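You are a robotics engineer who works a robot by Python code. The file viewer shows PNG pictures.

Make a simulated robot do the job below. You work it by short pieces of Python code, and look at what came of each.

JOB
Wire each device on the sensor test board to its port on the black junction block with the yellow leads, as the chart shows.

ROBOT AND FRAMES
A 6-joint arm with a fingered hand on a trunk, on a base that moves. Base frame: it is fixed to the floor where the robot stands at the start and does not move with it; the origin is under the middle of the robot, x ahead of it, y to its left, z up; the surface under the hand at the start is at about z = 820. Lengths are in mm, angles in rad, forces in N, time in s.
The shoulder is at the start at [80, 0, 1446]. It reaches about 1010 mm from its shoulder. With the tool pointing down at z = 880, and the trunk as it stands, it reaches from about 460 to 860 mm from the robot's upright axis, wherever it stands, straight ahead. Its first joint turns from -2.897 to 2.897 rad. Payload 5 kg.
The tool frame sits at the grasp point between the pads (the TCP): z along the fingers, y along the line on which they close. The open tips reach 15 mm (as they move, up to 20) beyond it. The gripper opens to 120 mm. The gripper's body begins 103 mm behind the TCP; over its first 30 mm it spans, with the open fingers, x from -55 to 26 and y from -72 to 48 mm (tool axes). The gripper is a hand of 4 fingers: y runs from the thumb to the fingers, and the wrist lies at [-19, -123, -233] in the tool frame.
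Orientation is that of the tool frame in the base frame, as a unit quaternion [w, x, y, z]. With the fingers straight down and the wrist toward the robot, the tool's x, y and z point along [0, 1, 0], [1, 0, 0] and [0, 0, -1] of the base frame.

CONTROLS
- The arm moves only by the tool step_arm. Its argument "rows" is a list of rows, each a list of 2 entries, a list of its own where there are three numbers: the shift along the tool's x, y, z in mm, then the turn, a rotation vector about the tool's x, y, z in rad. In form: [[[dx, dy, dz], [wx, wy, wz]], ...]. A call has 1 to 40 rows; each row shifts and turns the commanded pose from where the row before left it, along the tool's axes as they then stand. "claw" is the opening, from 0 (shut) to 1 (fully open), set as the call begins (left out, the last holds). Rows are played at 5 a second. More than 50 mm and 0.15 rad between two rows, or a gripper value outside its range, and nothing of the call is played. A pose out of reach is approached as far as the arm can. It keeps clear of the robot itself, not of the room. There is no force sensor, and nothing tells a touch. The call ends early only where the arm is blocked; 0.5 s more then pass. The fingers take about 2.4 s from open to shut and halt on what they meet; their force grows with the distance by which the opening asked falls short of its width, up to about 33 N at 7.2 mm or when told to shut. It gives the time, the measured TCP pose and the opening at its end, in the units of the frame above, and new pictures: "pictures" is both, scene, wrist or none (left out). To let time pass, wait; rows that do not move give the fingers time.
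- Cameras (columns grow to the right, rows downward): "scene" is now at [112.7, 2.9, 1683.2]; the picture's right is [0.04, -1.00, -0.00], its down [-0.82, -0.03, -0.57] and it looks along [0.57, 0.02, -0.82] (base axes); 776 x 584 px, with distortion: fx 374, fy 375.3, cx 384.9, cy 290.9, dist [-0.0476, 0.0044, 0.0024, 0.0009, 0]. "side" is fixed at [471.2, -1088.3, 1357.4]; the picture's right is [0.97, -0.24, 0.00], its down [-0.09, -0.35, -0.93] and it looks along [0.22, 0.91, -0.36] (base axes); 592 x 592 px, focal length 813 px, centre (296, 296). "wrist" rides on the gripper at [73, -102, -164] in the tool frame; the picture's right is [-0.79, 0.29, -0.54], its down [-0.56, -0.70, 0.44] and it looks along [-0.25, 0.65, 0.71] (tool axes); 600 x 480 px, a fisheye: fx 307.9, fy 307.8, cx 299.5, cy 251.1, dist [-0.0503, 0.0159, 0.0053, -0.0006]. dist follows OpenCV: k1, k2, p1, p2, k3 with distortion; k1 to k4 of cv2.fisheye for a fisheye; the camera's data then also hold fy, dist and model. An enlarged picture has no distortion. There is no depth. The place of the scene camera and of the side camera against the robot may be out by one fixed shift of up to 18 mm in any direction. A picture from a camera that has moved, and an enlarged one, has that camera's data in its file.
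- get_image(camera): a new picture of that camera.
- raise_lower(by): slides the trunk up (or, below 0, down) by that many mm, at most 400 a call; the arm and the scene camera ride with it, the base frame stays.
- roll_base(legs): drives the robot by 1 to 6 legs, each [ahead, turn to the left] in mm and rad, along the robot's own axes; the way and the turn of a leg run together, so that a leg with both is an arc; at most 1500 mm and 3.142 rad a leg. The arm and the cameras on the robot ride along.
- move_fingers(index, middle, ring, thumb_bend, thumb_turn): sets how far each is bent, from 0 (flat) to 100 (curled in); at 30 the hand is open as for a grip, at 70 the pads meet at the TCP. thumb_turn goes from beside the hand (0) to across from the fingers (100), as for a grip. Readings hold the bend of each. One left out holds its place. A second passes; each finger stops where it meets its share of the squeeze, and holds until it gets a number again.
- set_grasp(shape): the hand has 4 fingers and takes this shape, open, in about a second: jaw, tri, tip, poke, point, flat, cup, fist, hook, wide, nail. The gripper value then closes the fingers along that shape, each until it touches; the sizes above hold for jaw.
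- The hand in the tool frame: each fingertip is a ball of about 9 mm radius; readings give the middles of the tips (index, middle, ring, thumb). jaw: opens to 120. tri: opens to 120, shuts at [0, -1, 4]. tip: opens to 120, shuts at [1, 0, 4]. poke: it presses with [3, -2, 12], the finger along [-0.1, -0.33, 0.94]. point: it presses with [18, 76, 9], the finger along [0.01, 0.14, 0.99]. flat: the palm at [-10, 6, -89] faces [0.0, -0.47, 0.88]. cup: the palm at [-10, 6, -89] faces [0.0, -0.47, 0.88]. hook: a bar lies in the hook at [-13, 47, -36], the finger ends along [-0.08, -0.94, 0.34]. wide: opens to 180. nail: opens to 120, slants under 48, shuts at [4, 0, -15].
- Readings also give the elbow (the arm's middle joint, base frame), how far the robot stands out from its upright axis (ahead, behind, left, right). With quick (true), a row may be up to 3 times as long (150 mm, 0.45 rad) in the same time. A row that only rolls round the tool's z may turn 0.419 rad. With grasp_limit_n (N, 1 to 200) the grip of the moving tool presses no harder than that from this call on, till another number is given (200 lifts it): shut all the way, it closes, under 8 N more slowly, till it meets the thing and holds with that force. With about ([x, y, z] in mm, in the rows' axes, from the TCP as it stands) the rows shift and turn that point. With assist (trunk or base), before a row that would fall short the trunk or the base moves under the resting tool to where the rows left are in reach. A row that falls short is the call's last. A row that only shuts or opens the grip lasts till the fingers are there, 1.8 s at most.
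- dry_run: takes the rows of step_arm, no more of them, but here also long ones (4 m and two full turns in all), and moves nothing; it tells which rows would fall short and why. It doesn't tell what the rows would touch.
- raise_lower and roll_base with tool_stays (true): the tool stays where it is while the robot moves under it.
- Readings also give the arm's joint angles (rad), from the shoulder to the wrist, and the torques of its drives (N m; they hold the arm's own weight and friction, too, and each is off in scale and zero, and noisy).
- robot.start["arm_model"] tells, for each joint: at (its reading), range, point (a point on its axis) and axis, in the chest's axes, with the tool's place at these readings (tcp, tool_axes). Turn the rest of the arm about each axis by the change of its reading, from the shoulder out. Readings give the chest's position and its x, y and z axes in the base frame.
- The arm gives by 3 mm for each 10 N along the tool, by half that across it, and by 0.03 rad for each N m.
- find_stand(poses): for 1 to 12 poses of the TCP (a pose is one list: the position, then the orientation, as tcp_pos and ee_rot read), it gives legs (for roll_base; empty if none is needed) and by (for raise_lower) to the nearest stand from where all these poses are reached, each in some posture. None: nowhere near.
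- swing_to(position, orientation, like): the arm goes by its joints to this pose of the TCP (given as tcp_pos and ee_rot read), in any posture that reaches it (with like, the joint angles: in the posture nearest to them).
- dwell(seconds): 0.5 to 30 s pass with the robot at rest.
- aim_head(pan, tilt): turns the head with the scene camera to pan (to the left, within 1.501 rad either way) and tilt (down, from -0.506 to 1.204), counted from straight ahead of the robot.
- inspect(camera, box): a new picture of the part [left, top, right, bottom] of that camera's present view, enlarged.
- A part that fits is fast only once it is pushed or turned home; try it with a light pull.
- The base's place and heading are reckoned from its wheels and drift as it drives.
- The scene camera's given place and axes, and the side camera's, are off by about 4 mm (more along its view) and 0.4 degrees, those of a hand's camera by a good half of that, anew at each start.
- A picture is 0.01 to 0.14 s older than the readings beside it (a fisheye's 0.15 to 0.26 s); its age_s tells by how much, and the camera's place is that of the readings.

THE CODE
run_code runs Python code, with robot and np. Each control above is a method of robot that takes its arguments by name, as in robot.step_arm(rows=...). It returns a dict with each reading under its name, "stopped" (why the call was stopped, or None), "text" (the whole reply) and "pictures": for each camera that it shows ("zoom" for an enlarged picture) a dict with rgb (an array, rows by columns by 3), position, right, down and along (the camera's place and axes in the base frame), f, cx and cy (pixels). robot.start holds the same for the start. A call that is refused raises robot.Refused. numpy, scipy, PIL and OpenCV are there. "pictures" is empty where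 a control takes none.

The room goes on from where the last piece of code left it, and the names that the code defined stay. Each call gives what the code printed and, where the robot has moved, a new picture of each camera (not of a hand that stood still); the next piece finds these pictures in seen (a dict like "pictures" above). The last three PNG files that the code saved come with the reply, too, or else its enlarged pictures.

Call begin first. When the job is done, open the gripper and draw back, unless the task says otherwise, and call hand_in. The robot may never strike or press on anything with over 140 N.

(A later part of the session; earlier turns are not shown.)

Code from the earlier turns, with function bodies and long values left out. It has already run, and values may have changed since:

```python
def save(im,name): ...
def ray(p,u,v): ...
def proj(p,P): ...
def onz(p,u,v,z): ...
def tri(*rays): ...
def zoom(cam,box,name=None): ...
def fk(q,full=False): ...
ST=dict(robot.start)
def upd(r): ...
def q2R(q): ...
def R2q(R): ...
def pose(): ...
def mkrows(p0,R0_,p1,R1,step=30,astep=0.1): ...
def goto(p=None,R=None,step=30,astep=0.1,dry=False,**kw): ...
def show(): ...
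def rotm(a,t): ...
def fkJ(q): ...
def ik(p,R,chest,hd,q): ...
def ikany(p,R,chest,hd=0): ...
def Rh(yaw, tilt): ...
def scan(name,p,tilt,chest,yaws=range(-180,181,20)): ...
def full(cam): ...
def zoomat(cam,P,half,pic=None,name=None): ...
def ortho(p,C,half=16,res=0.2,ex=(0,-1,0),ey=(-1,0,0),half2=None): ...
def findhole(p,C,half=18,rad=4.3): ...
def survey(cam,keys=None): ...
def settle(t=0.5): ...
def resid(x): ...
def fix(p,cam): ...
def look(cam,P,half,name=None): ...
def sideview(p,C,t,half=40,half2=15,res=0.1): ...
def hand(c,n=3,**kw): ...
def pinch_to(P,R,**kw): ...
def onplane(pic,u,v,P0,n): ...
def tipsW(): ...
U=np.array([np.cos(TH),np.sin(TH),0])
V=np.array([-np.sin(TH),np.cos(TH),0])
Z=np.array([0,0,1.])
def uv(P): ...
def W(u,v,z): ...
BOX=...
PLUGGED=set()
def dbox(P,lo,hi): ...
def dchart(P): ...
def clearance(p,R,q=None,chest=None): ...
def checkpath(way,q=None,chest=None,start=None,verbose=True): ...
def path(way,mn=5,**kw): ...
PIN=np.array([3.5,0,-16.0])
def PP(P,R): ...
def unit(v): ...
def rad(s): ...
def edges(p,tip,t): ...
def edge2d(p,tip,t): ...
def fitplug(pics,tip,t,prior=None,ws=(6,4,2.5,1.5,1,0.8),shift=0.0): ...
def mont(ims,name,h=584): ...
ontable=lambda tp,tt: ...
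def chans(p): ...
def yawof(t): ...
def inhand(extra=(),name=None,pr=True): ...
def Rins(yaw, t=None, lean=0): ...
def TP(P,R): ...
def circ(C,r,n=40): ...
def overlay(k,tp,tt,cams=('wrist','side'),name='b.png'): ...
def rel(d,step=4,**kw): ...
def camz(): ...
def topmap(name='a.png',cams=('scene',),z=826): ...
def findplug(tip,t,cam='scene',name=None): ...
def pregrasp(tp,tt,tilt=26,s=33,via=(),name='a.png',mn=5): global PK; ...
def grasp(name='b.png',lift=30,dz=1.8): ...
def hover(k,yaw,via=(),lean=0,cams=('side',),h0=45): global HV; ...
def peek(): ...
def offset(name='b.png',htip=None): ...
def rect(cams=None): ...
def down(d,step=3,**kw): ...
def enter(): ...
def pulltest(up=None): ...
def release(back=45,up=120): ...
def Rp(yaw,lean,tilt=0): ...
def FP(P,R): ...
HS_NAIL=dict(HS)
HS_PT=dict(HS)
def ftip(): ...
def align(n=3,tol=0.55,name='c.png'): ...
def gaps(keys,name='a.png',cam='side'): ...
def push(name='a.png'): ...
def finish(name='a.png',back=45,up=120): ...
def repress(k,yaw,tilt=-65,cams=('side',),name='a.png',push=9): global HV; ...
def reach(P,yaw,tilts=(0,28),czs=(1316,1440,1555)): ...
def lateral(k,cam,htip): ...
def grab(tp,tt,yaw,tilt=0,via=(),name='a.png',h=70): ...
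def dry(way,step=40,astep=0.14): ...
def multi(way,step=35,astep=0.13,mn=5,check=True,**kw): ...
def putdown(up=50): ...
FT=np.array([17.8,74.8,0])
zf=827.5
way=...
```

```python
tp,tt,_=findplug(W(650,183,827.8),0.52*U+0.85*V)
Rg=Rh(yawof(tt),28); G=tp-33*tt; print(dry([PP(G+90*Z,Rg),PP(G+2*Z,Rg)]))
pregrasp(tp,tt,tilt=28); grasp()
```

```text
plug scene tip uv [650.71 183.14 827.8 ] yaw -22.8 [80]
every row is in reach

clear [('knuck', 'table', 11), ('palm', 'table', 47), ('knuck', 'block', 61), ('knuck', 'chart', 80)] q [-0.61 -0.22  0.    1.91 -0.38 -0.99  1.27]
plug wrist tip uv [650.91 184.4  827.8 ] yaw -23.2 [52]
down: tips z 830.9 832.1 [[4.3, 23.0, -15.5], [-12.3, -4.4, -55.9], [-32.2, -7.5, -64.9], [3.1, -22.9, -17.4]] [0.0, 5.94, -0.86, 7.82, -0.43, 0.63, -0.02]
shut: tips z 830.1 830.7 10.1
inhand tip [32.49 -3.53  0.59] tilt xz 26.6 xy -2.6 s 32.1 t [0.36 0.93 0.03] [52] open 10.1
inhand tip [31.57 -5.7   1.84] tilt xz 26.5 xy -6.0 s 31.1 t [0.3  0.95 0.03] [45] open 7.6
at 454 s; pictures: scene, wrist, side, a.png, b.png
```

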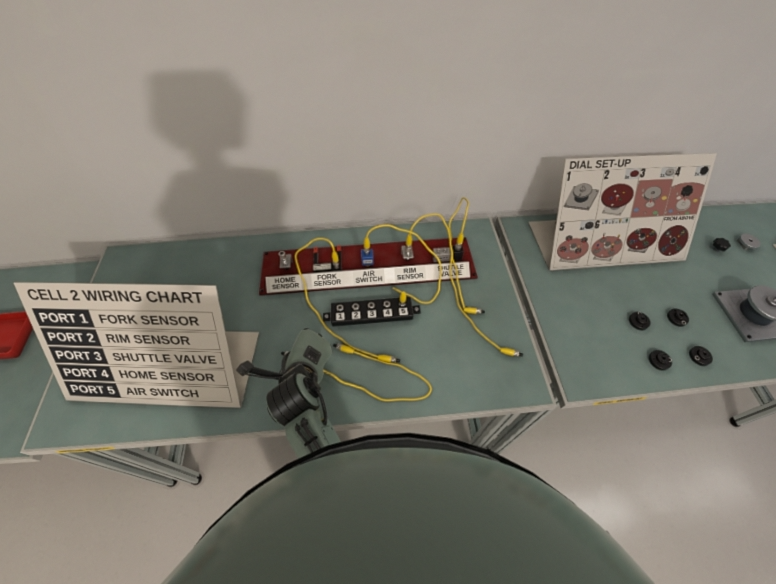

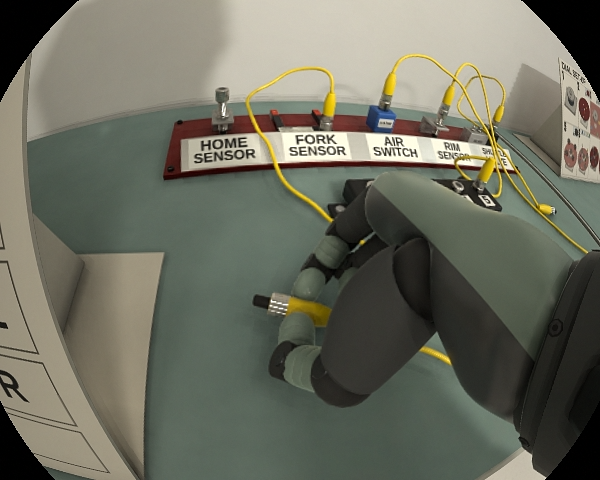

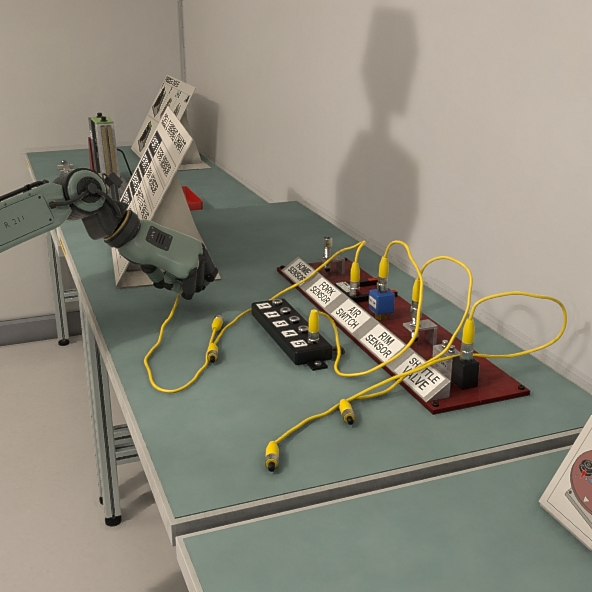

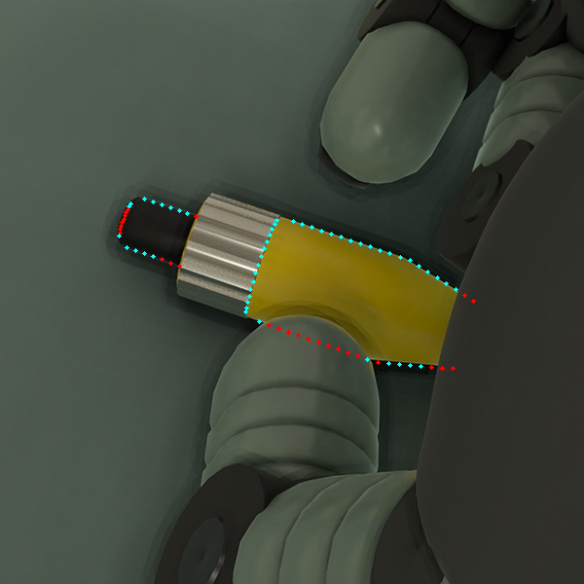

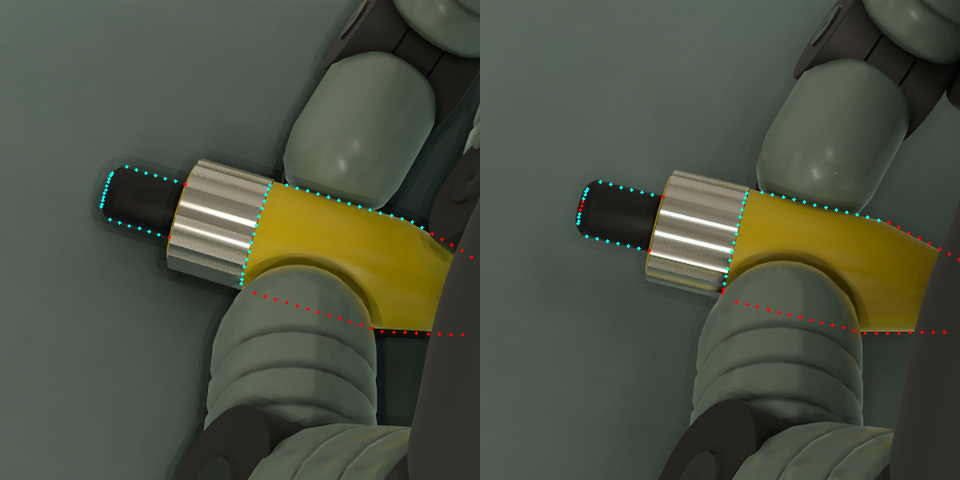

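```python
multi([PP(W(690,120,960),Rh(30,10)),PP(W(790,170,1090),Rh(82,-45))]); upd(robot.raise_lower(by=-90))
hover('home',86,lean=0)
o=offset('c.png',htip=3.5)
```

```text
clear [('knuck', 'table', 40), ('knuck', 'block', 61), ('palm', 'chart', 64), ('palm', 'table', 74)] q [-0.39  0.31  0.    2.03  0.24 -1.39 -1.24]
clear [('knuck', 'shome', 44), ('palm', 'chart', 56), ('knuck', 'home', 66), ('palm', 'shome', 68)] q [-0.38  0.34  0.    1.57  0.43 -0.67 -1.64]
inhand tip [32.53 -5.27 -2.13] tilt xz 21.6 xy -2.5 s 30.5 t [-0.05  0.06 -1.  ] [32, 31] open 6.6
off [-3.67  0.63 11.9 ]
clear [('knuck', 'shome', 37), ('knuck', 'home', 58), ('palm', 'shome', 59), ('cam', 'block', 71)] q [-0.4   0.34  0.    1.54  0.39 -0.62 -1.68]
inhand tip [33.39 -6.52 -1.41] tilt xz 21.3 xy -3.3 s 31.6 t [-0.01 -0.01 -1.  ] [32, 33] open 6.5
off [-0.27 -0.28  3.17] cam [725.77 125.85 922.53] [-0.1, 22.85, -1.17, 9.55, 0.76, 1.75, 0.16]
lateral [-0.1   1.47] offset [1.74 0.94] h 3.5
at 463 s; pictures: scene, wrist, side, a.png, b.png, c.png
```

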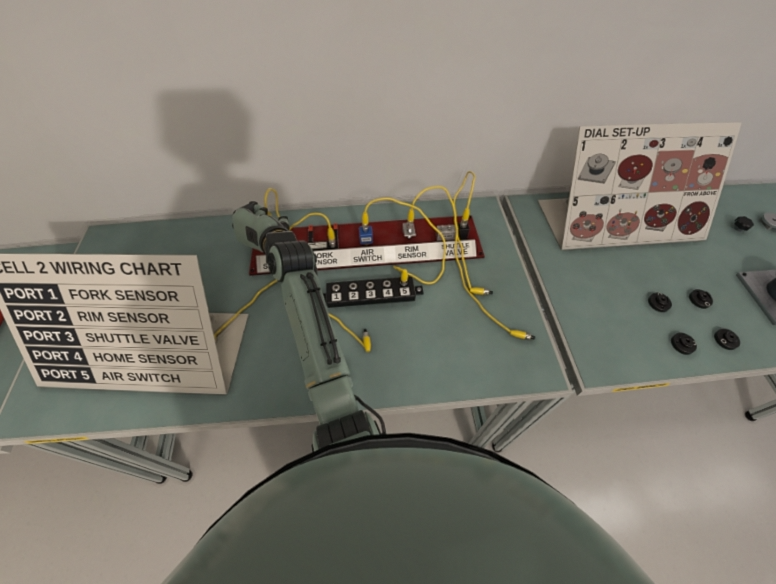

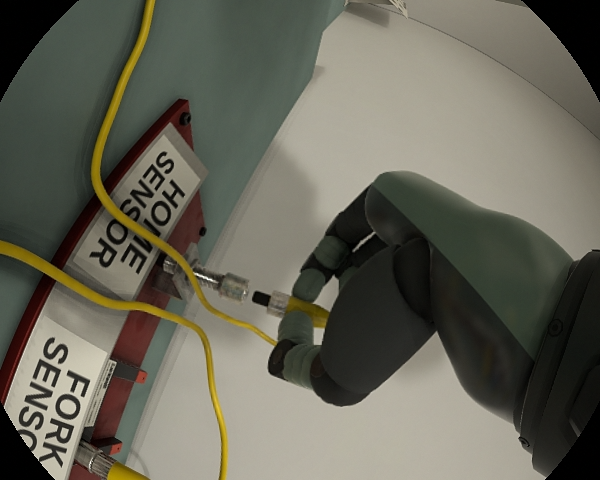

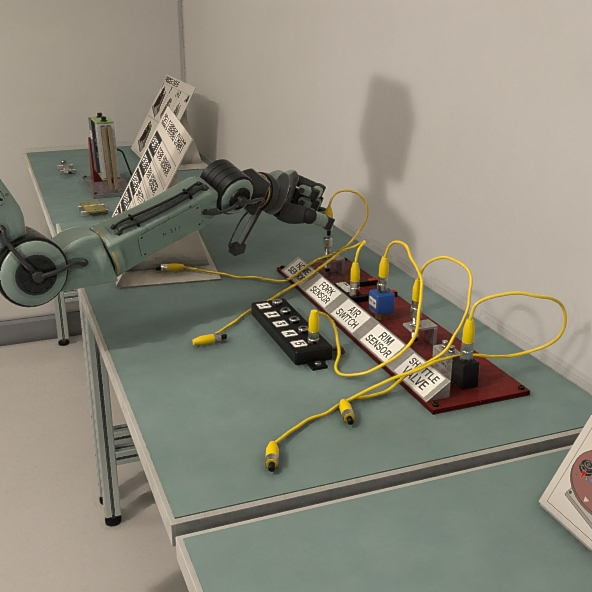

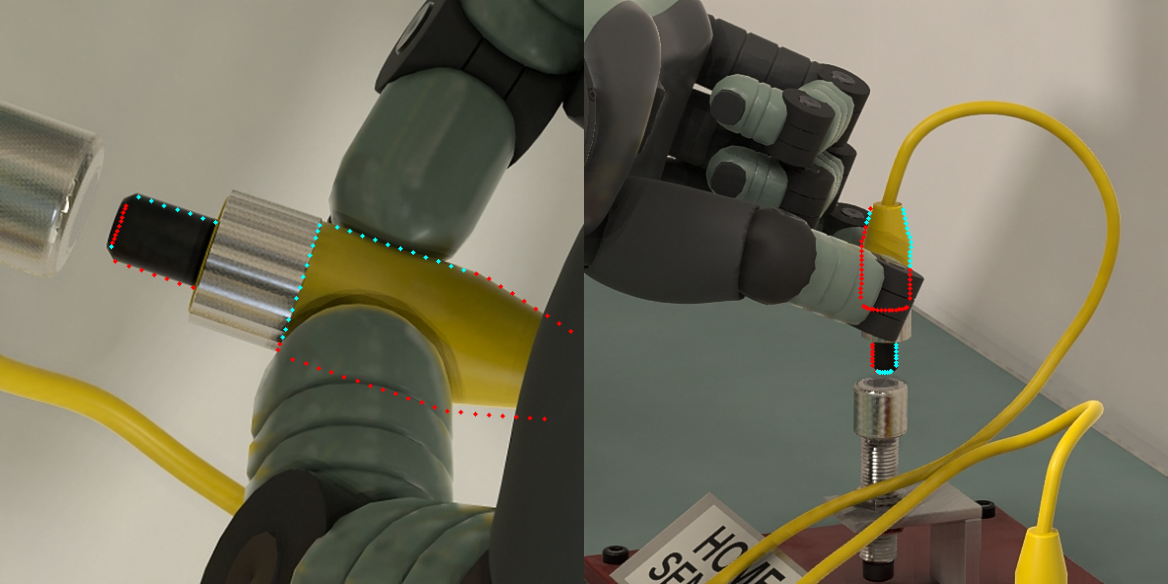

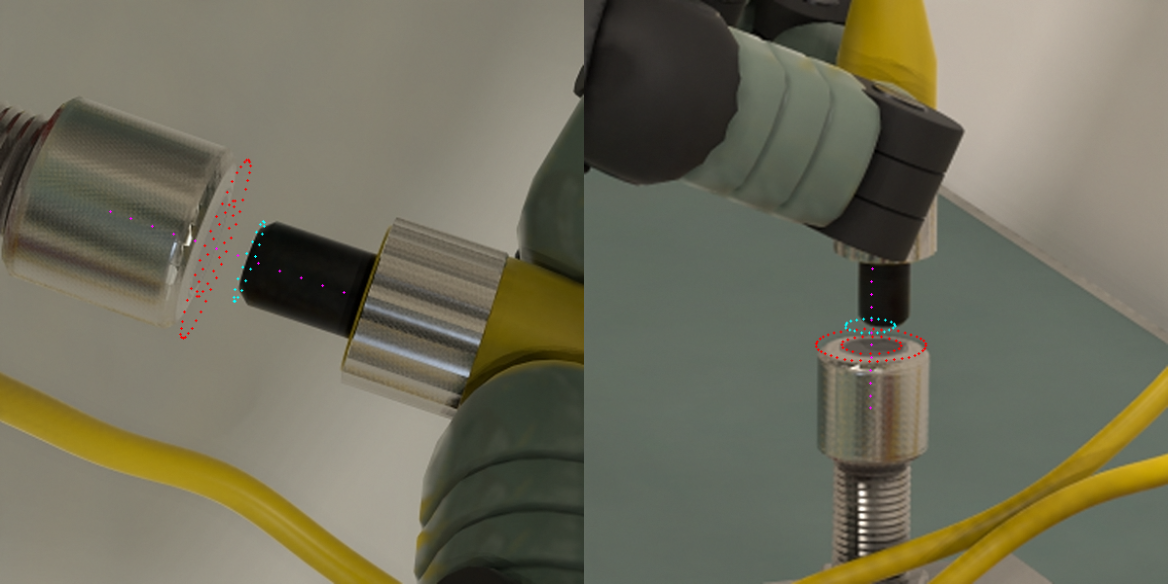

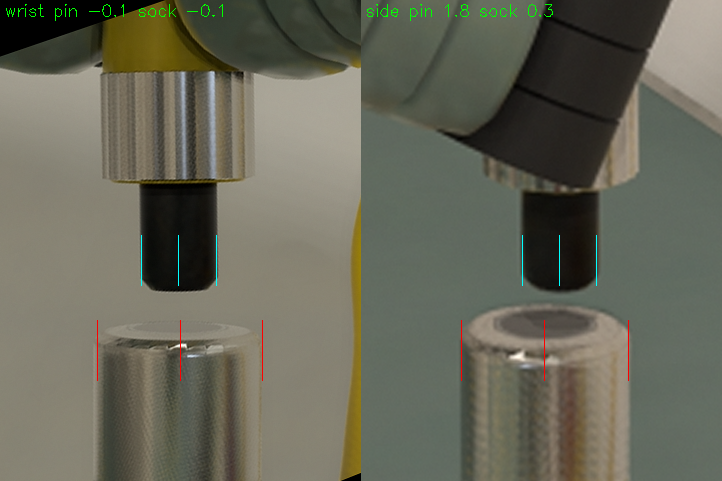

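```python
ok=align(); print(ok)
```

```text
lateral [0.35 0.87] offset [0.89 0.05] h 3.5
lateral [1.05 0.03] offset [-0.32 -1.3 ] h 3.5
lateral [-0.15  0.07] offset [0.13 0.22] h 3.5
True
at 466 s; pictures: scene, wrist, side, c.png
```

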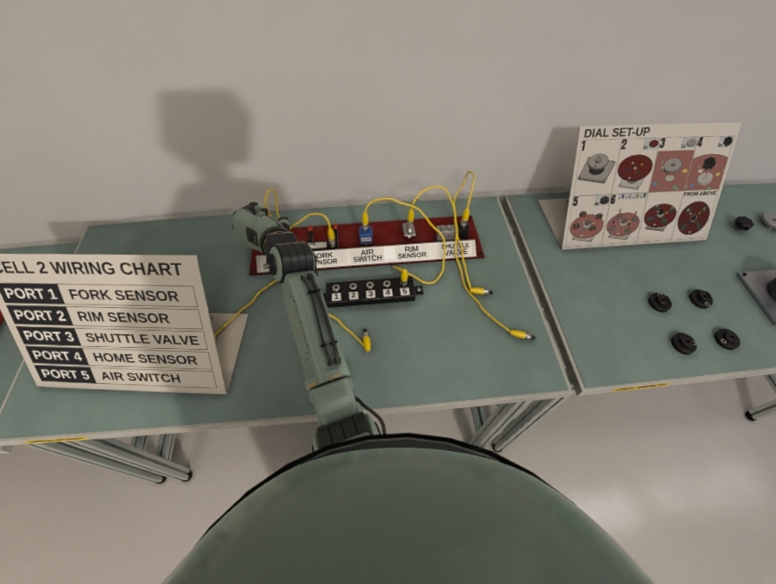

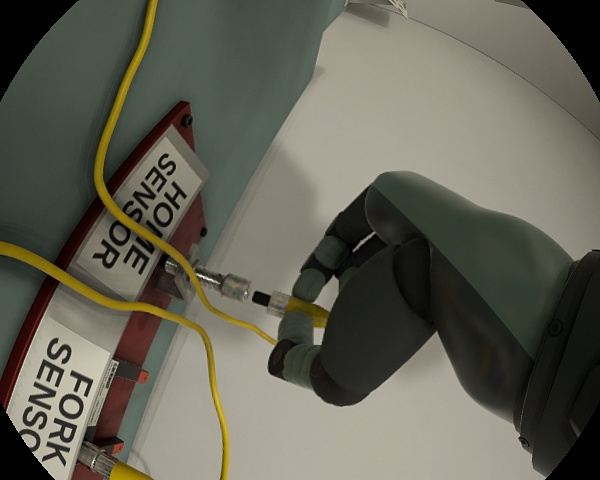

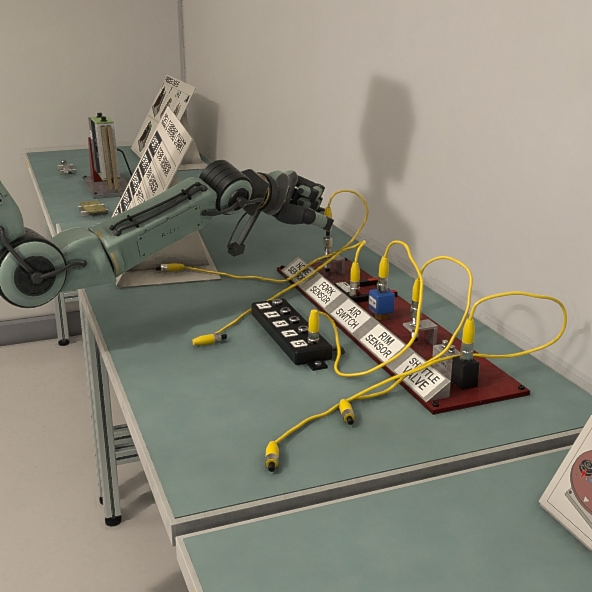

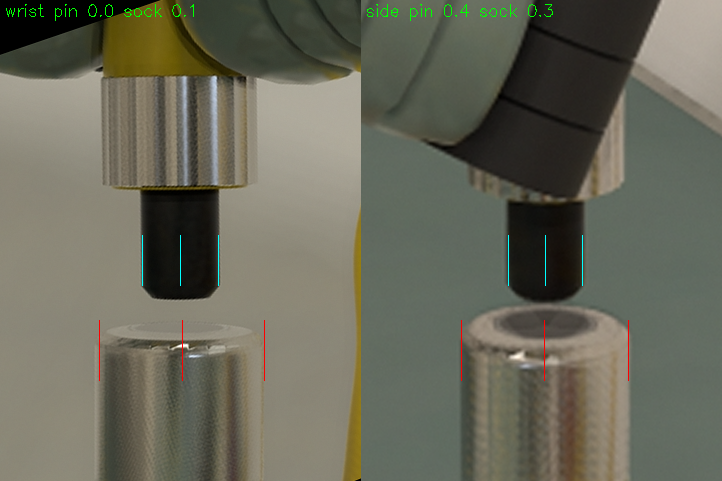

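```python
push()
```

```text
tq0 22.57 9.61
cmd 8 moved [-2.4  2.7 -7.1] tq 20.19 8.16 camz 914
cmd 14 moved [-0.7  0.4 -9.8] tq 17.41 6.25 camz 911
cmd 19 moved [  1.2   0.1 -11.1] tq 14.3 4.09 camz 909
cmd 22 moved [  0.8   0.  -14.5] tq 14.03 4.07 camz 905
at 471 s; pictures: scene, wrist, side, a.png
```

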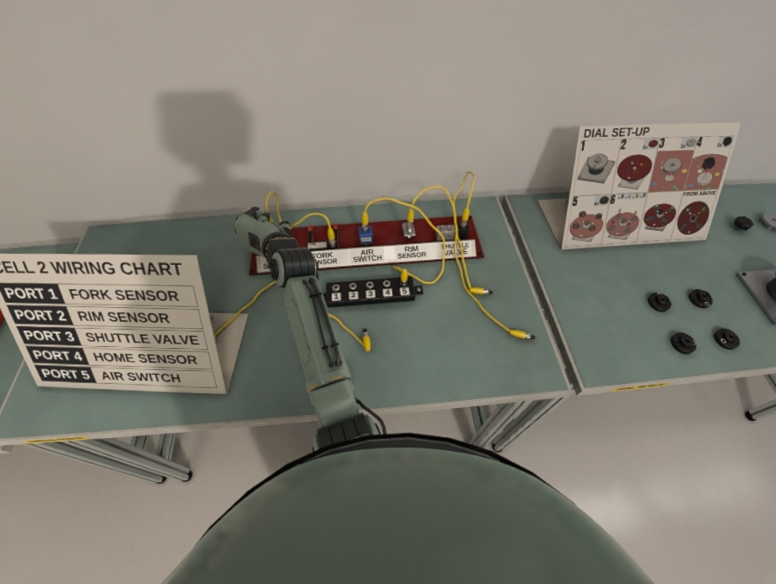

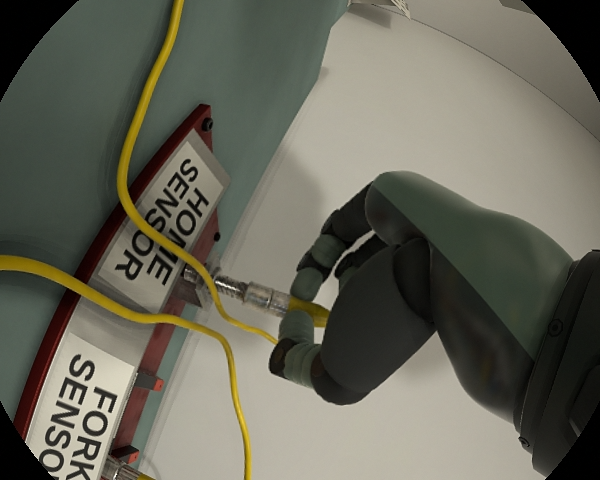

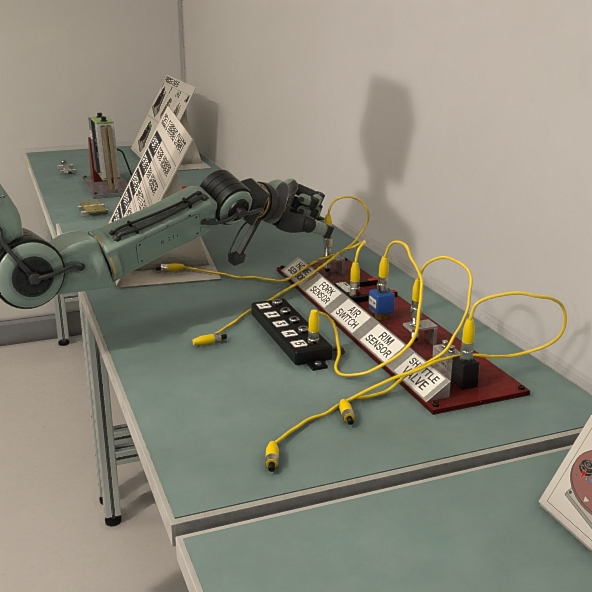

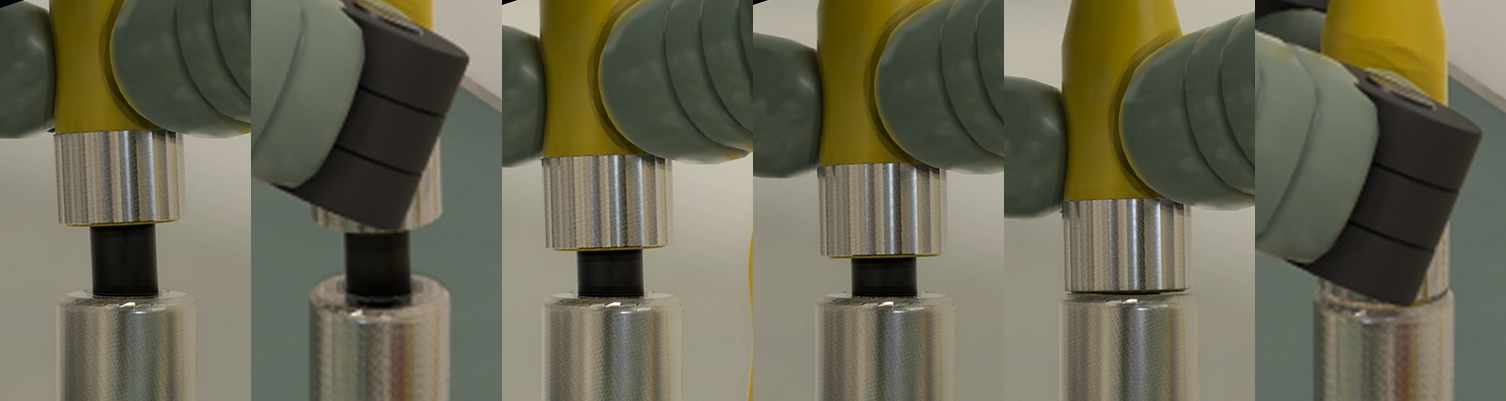

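```python
finish(); gaps(['home','fork','air','rim','shut'],'b.png')
print(PLUGGED)
```

```text
cmd 24 moved [  0.5  -0.1 -14.7] tq 12.35 2.39 camz 905
cmd 12 moved [  0.7   0.4 -12.7] tq 25.3 11.98 camz 909
cmd 20 moved [  0.5   0.1 -14.3] tq 17.92 6.67 camz 906
clear [('knuck', 'shome', 47), ('palm', 'chart', 48), ('palm', 'shome', 82), ('knuck', 'home', 92)] q [-0.47  0.31  0.    1.98  0.18 -1.01 -1.44]
home depth 11.0 [47]; fork depth 10.8 [55]; air depth 10.5 [47]; rim depth 11.0 [35]; shut depth 10.7 [47]; 
{'home', 'fork', 'air', '5', 'shut', 'rim'}
at 481 s; pictures: scene, wrist, side, a.png, b.png
```

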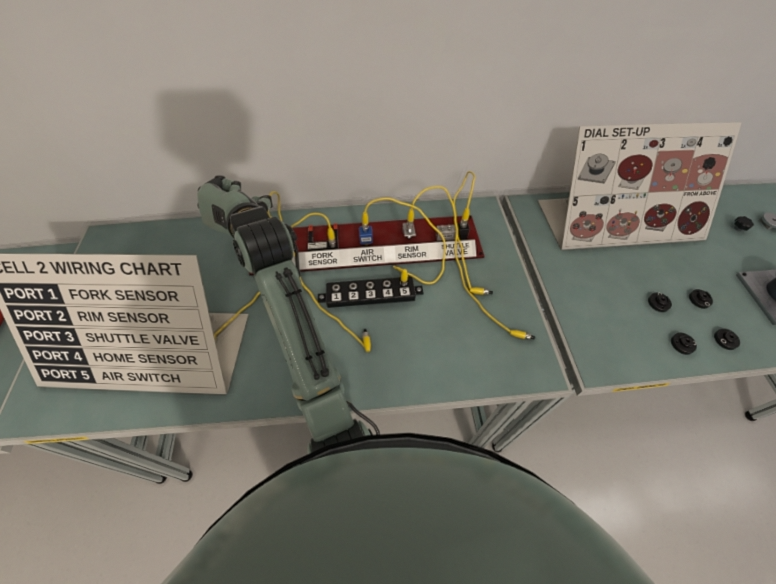

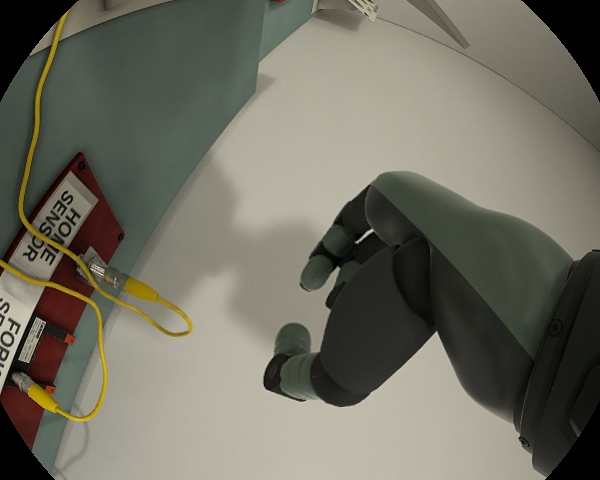

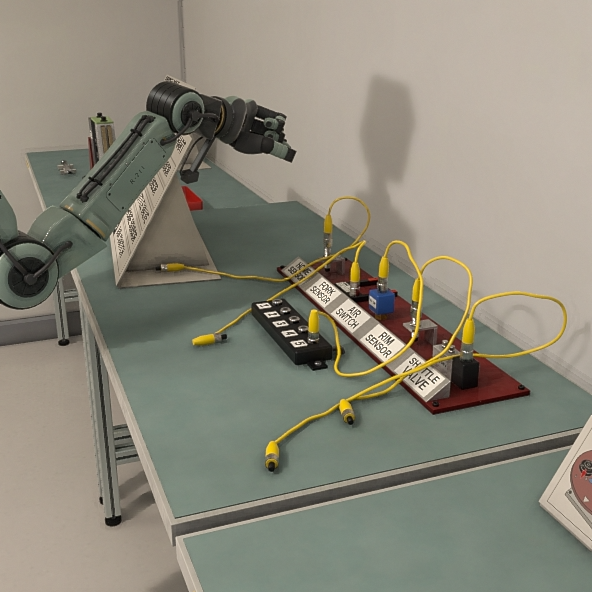

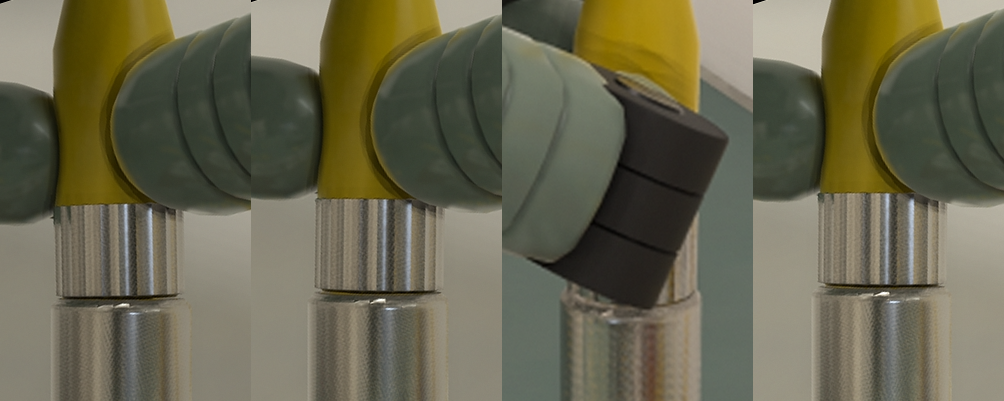

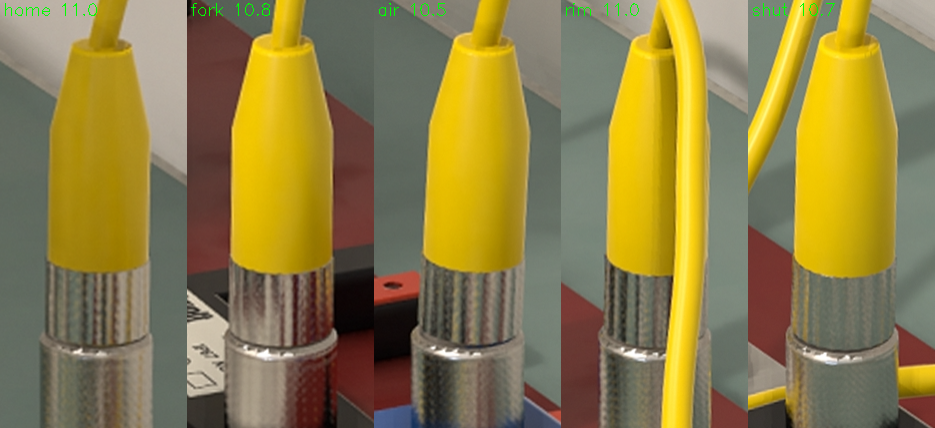

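```python
print(pose()[0],uv(pose()[0]),ST.keys())
print(ST['joint angles'] if 'joint angles' in ST else None)
z=look('side',W(720,250,830),150,'a.png')
z=look('wrist',W(720,250,830),150,'b.png')
```

```text
[ 825.   306.8 1060.7] [ 856.59  202.48 1060.7 ] dict_keys(['stopped', 'text', 'time_s', 'tcp_pos', 'ee_rot', 'opening', 'shape', 'bend', 'fingertips', 'joint angles', 'joint torques', 'elbow', 'trunk travel left (down, up)', 'robot x, y, heading', 'stands out', 'chest position', 'chest axes', 'head pan, tilt', 'pictures', 'arm_model', "joints allow a turn about the tool's z of", 'out of reach, approached as far as the arm can'])
[-0.457, 0.312, 0.0, 1.988, 0.188, -1.014, -1.445]
at 481 s; pictures: a.png, b.png
```

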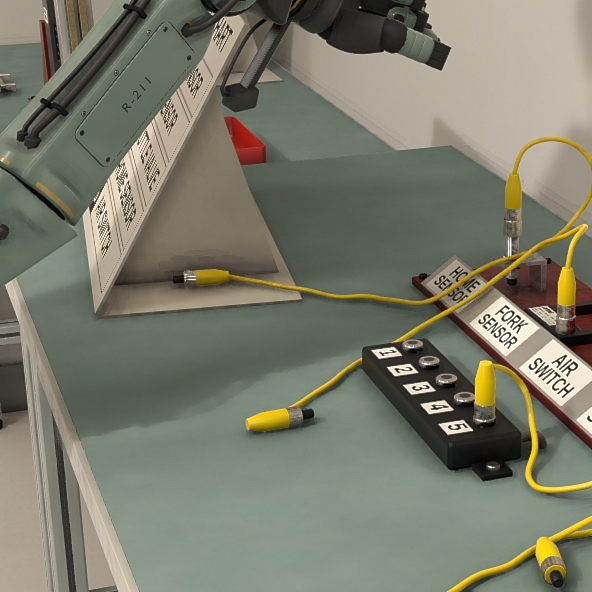

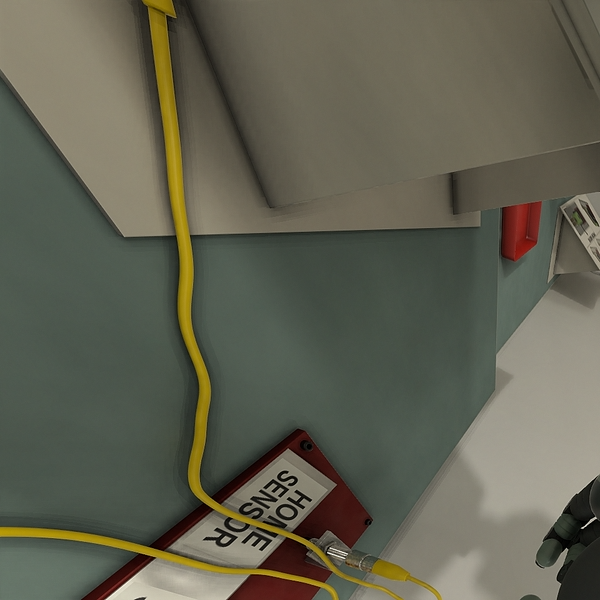

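```python
def bp(z,px,py,h):
    d=z['along']+z['right']*(px-z['cx'])/z['f']+z['down']*(py-z['cy'])/z['f']
    return z['position']+d*(h-z['position'][2])/d[2]
for px,py in [(158,10),(170,130),(183,240),(185,315),(204,380),(195,460),(200,497)]: print('E',uv(bp(z,px,py,824)))
for px,py in [(0,532),(80,537),(150,552)]: print('D',uv(bp(z,px,py,830)))
for px,py in [(125,237),(480,225),(0,70)]: print('plate',uv(bp(z,px,py,822)))
print(ST['chest position'], FT, PIN)
tp,tt,_=findplug(W(620,330,827.5),unit(-U+0.3*V),'side','a.png')
print(HS_PT)
```

```text
E [672.45 329.55 824.  ]
E [699.81 304.95 824.  ]
E [730.64 278.27 824.  ]
E [755.05 253.36 824.  ]
E [782.47 236.11 824.  ]
E [814.46 196.75 824.  ]
E [833.81 179.97 824.  ]
D [791.76 127.45 830.  ]
D [809.79 135.12 830.  ]
D [836.61 139.25 830.  ]
plate [726.92 256.67 822.  ]
plate [774.88 673.9  822.  ]
plate [689.04 260.61 822.  ]
[132.5, 0.5, 1339.0] [17.8 74.8  0. ] [  3.5   0.  -16. ]
plug side tip uv [621.54 342.92 827.8 ] yaw -269.9 [76]
{'cam': [(76, -106, -170, 22)], 'camarm': [(55, -112, -190, 10), (35, -118, -205, 12)], 'palm': [(8, 35, -95, 16), (-15, 35, -95, 16), (-38, 35, -95, 16), (5, 0, -112, 22), (-35, 0, -112, 24), (0, -40, -130, 27), (-33, -40, -130, 27), (-17, -68, -160, 42), (-18, -95, -195, 42), (-19, -123, -233, 52), (0, -45, -90, 20), (2, -52, -60, 15)], 'knuck': [(-33, 34, -33, 11), (-33, 0, -40, 10), (-11, 34, -27, 11), (-33, 35, -65, 12), (-33, -8, -66, 9), (15, 62, -50, 11), (17, 72, -22, 10), (23, 36, -32, 11), (20, 0, -40, 12), (12, -25, -55, 15)]}
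at 481 s; pictures: a.png
```

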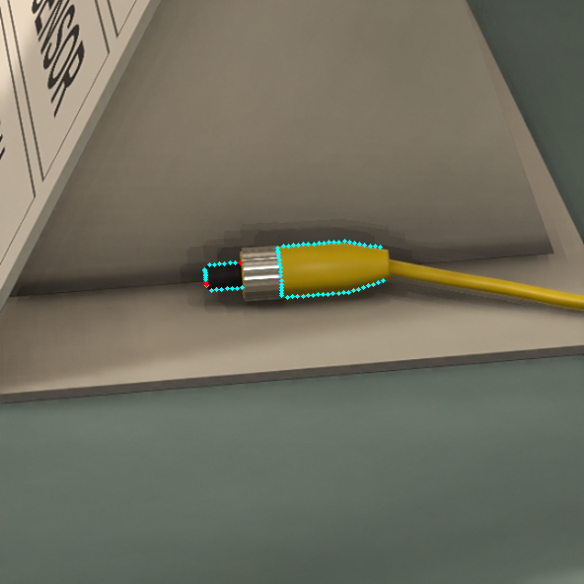

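```python
HS=HS_PT
for yaw in (40,55,70):
    for lean in (-20,0,20):
        R=Rp(yaw,lean)
        way=[FP(W(790,200,1000),R),FP(W(802,250,900),R),FP(W(802,250,827.5),R),FP(W(730,185,827.5),R),FP(W(665,140,827.5),R)]
        print(yaw,lean,'zaxis',uv(R[:,2]) if False else R[:,2].round(2),end=' '); checkpath(way)
print(BOX)
```

```text
40 -20 zaxis [-0.26 -0.22 -0.94] IK FAIL toward [ 716.82  237.3  1025.58] 0.8 [-0.47  0.61  0.    1.91 -0.03 -1.96 -0.53]
40 0 zaxis [ 0.  0. -1.] clear [('knuck', 'table', 20), ('knuck', 'block', 31), ('knuck', 'chart', 35), ('knuck', 'board', 38)] q [-0.22 -0.11  0.    2.19  0.29 -1.49 -0.42]
40 20 zaxis [ 0.26  0.22 -0.94] clear [('palm', 'table', 6), ('knuck', 'table', 8), ('knuck', 'block', 29), ('knuck', 'chart', 35)] q [-0.09 -0.31  0.    2.11  0.61 -0.99 -0.73]
55 -20 zaxis [-0.2  -0.28 -0.94] IK FAIL toward [ 733.49  228.32 1025.58] 0.7857142857142857 [-0.43  0.62  0.    1.88  0.08 -1.95 -0.73]
55 0 zaxis [ 0.  0. -1.] clear [('knuck', 'table', 20), ('knuck', 'block', 23), ('knuck', 'board', 34), ('knuck', 'wedge', 38)] q [-0.11 -0.02  0.    2.09  0.47 -1.61 -0.72]
55 20 zaxis [ 0.2   0.28 -0.94] clear [('palm', 'table', 6), ('knuck', 'table', 8), ('knuck', 'block', 10), ('knuck', 'board', 29)] q [ 0.05 -0.17  0.    1.99  0.84 -1.28 -1.04]
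70 -20 zaxis [-0.12 -0.32 -0.94] IK FAIL toward [ 751.91  223.97 1025.58] 0.8461538461538463 [-0.38  0.68  0.    1.78  0.19 -2.   -0.87]
70 0 zaxis [ 0.  0. -1.] clear [('knuck', 'block', 14), ('knuck', 'table', 20), ('knuck', 'wedge', 23), ('knuck', 'board', 26)] q [-0.06  0.1   0.    1.95  0.59 -1.73 -0.97]
70 20 zaxis [ 0.12  0.32 -0.94] clear [('knuck', 'block', -3), ('palm', 'block', 0), ('palm', 'table', 6), ('knuck', 'table', 8)] q [ 0.11 -0.    0.    1.82  0.95 -1.51 -1.23]
{'wall': ((1078, -2000, 0), (1300, 2000, 2500)), 'table': ((480, -1500, 780), (1080, 1500, 820)), 'block': ((722, -138, 820), (778, 72, 845)), 'board': ((842, -336, 820), (996, 270, 826)), 'wedge': ((860, -320, 820), (880, 255, 848)), 'home': ((900, 175, 820), (950, 209, 872)), 'forkb': ((895, 38, 820), (970, 115, 840)), 'airb': ((898, -50, 820), (931, -17, 877)), 'rimb': ((900, -163, 820), (950, -129, 862)), 'shutb': ((898, -300, 820), (931, -215, 868))}
at 481 s; pictures: none, as the robot has not moved
```

```python
upd(robot.set_grasp(shape='point')); robot.dwell(seconds=1.0); settle(); HS=HS_PT
R=Rp(45,0)
way=[FP(W(800,215,1030),R),FP(W(802,250,900),R),FP(W(802,250,850),R)]
print(dry(way+[FP(W(802,250,827.5),R),FP(W(730,185,827.5),R),FP(W(665,140,827.5),R)]))
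multi(way); settle(); print(uv(ftip()))
look('wrist',W(790,240,824),80,'a.png');
```

```text
every row is in reach

clear [('knuck', 'table', 42), ('knuck', 'chart', 43), ('palm', 'chart', 48), ('knuck', 'board', 52)] q [-0.39  0.29  0.    1.75  0.24 -1.45 -0.35]
[802.76 252.36 852.73]
at 489 s; pictures: scene, wrist, side, a.png
```

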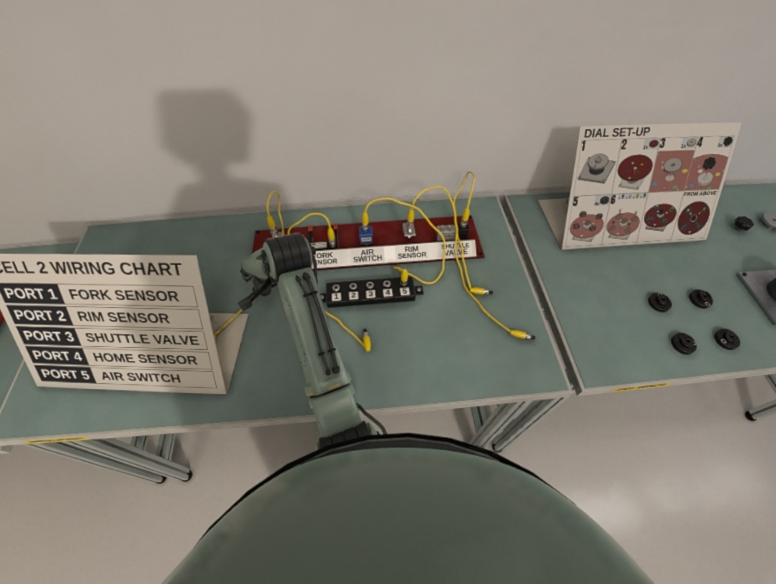

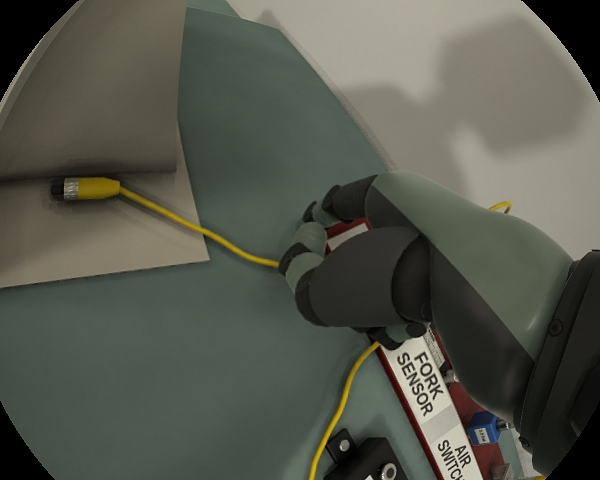

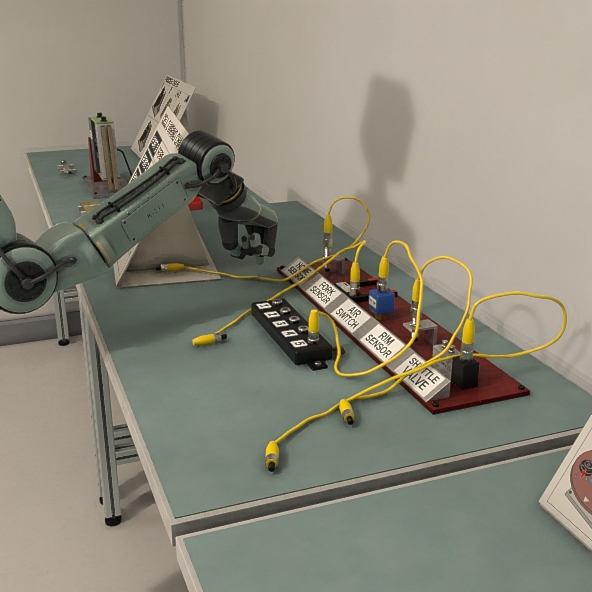

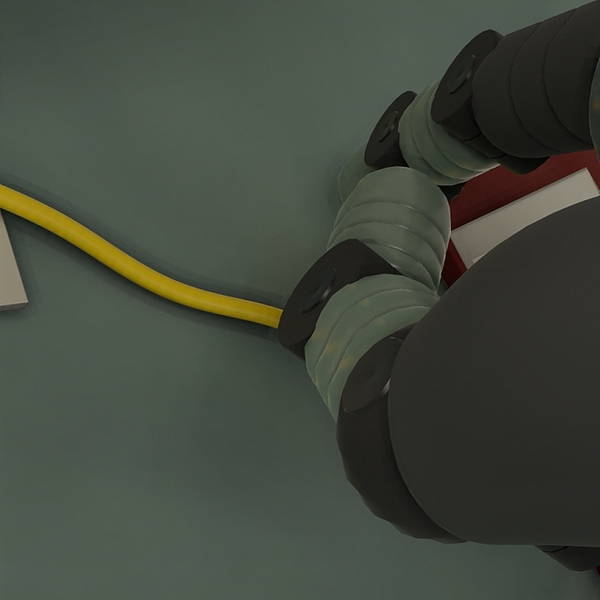

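```python
print(ST['fingertips'])
multi([FP(W(802,250,827.5),R)],step=8); settle(); print(uv(ftip()),ST['joint torques'])
dz=827.8-ftip()[2]; print(dz)
if abs(dz)>0.7: rel([0,0,np.clip(dz,-2.5,2.5)]); settle(); print(uv(ftip()),ST['joint torques'])
zc=(pose()[0]+R@FT)[2]
multi([FP(W(735,185,zc),R)],step=10); settle(); print(uv(ftip()),ST['joint torques'])
look('side',W(720,230,830),130,'a.png');
```

```text
[[16.8, 75.2, -0.6], [-13.7, -8.6, -67.9], [-32.9, -10.9, -75.0], [22.4, 35.7, -31.0]]
clear [('knuck', 'table', 20), ('knuck', 'board', 38), ('knuck', 'chart', 42), ('knuck', 'wedge', 49)] q [-0.39  0.28  0.    1.71  0.24 -1.39 -0.37]
[803.49 251.53 825.31] [0.08, 18.88, -0.65, 7.58, 0.7, 0.8, -0.03]
2.4879746569629333
[802.03 250.35 828.8 ] [0.27, 19.6, -0.83, 8.09, 0.7, 1.02, 0.0]
clear [('knuck', 'table', 21), ('knuck', 'block', 29), ('knuck', 'chart', 41), ('palm', 'table', 54)] q [-0.28  0.1   0.    1.96  0.3  -1.48 -0.45]
[735.2  185.16 827.81] [-0.13, 14.09, -1.19, 8.58, 0.68, 1.15, 0.07]
at 494 s; pictures: scene, wrist, side, a.png
```

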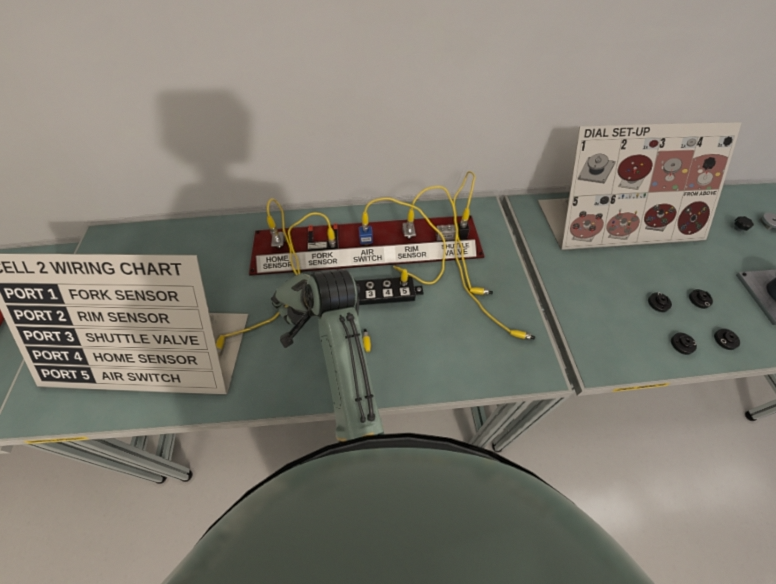

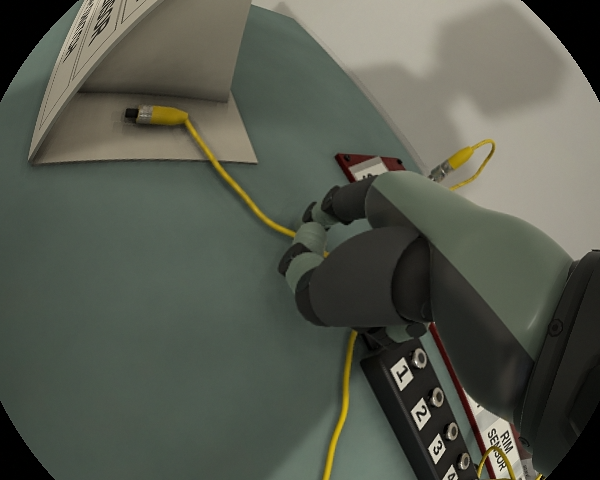

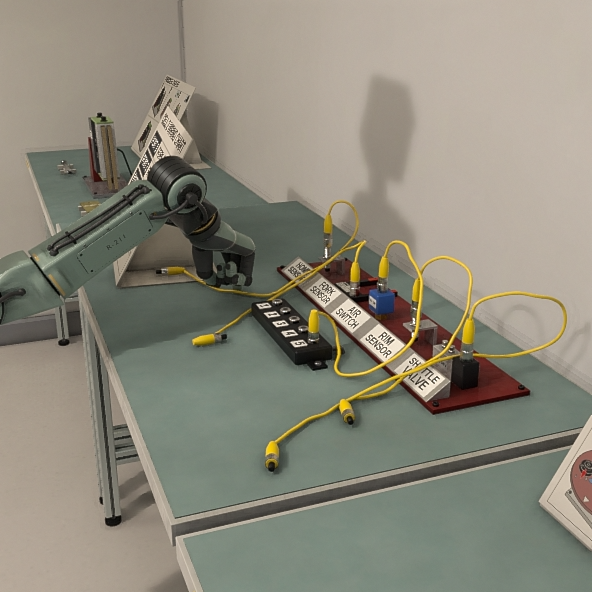

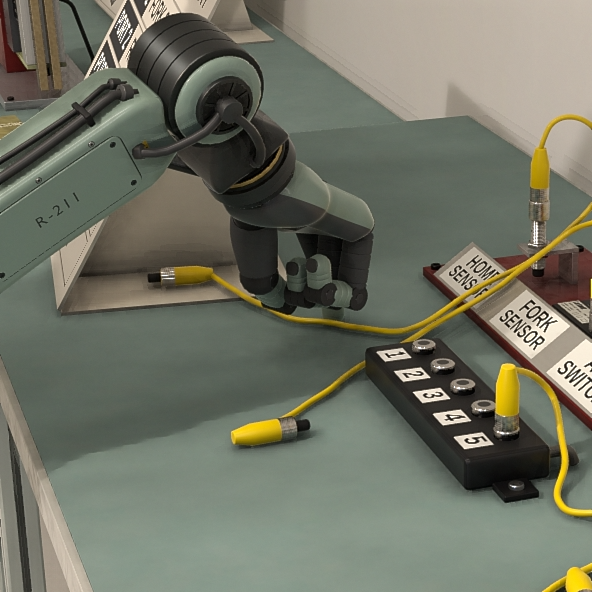

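```python
multi([FP(W(690,150,zc),R),FP(W(660,125,zc),R)],step=10); settle(); print(uv(ftip()),ST['joint torques'])
look('side',W(690,200,830),130,'a.png');
```

```text
clear [('knuck', 'table', 20), ('knuck', 'block', 25), ('palm', 'table', 53), ('knuck', 's1', 54)] q [-0.13 -0.09  0.    2.17  0.38 -1.54 -0.57]
[658.18 126.58 828.84] [-0.05, 10.63, -0.76, 8.56, 1.1, 0.96, 0.08]
at 497 s; pictures: scene, wrist, side, a.png
```

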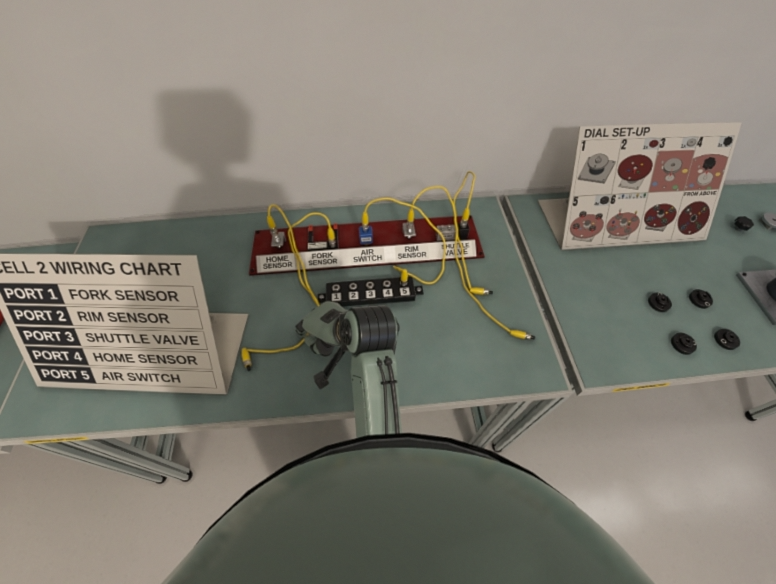

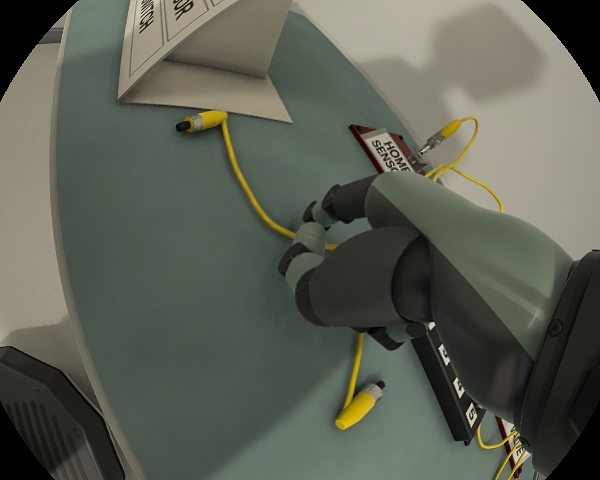

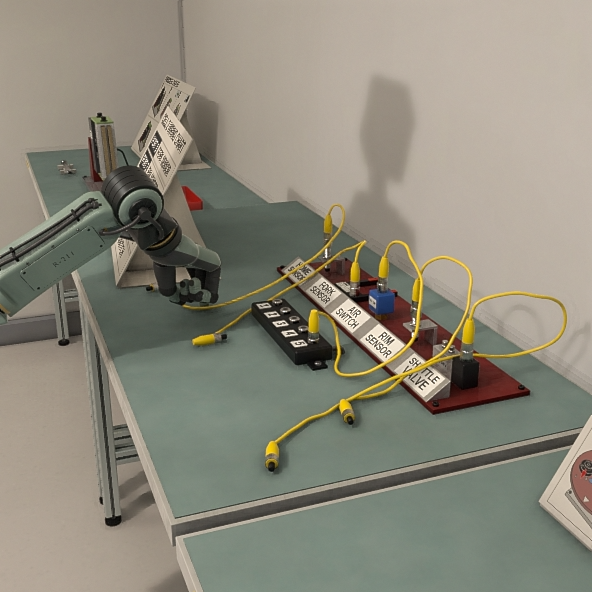

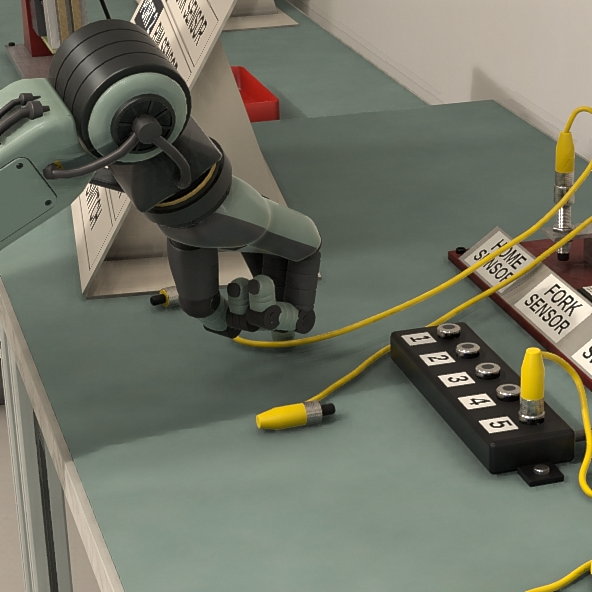

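```python
way=[FP(W(655,90,zc),R),FP(W(655,62,zc),R)]
print(dry(way))
multi(way,step=8); settle(); print(uv(ftip()),ST['joint torques'])
look('side',W(660,130,830),130,'a.png');
```

```text
every row is in reach

clear [('knuck', 'table', 21), ('palm', 'table', 54), ('knuck', 'block', 59), ('palm', 'block', 86)] q [ 0.07 -0.09  0.    2.17  0.47 -1.62 -0.72]
[653.41  60.91 830.08] [0.17, 10.34, -0.73, 8.28, 1.21, 0.8, 0.14]
at 500 s; pictures: scene, wrist, side, a.png
```

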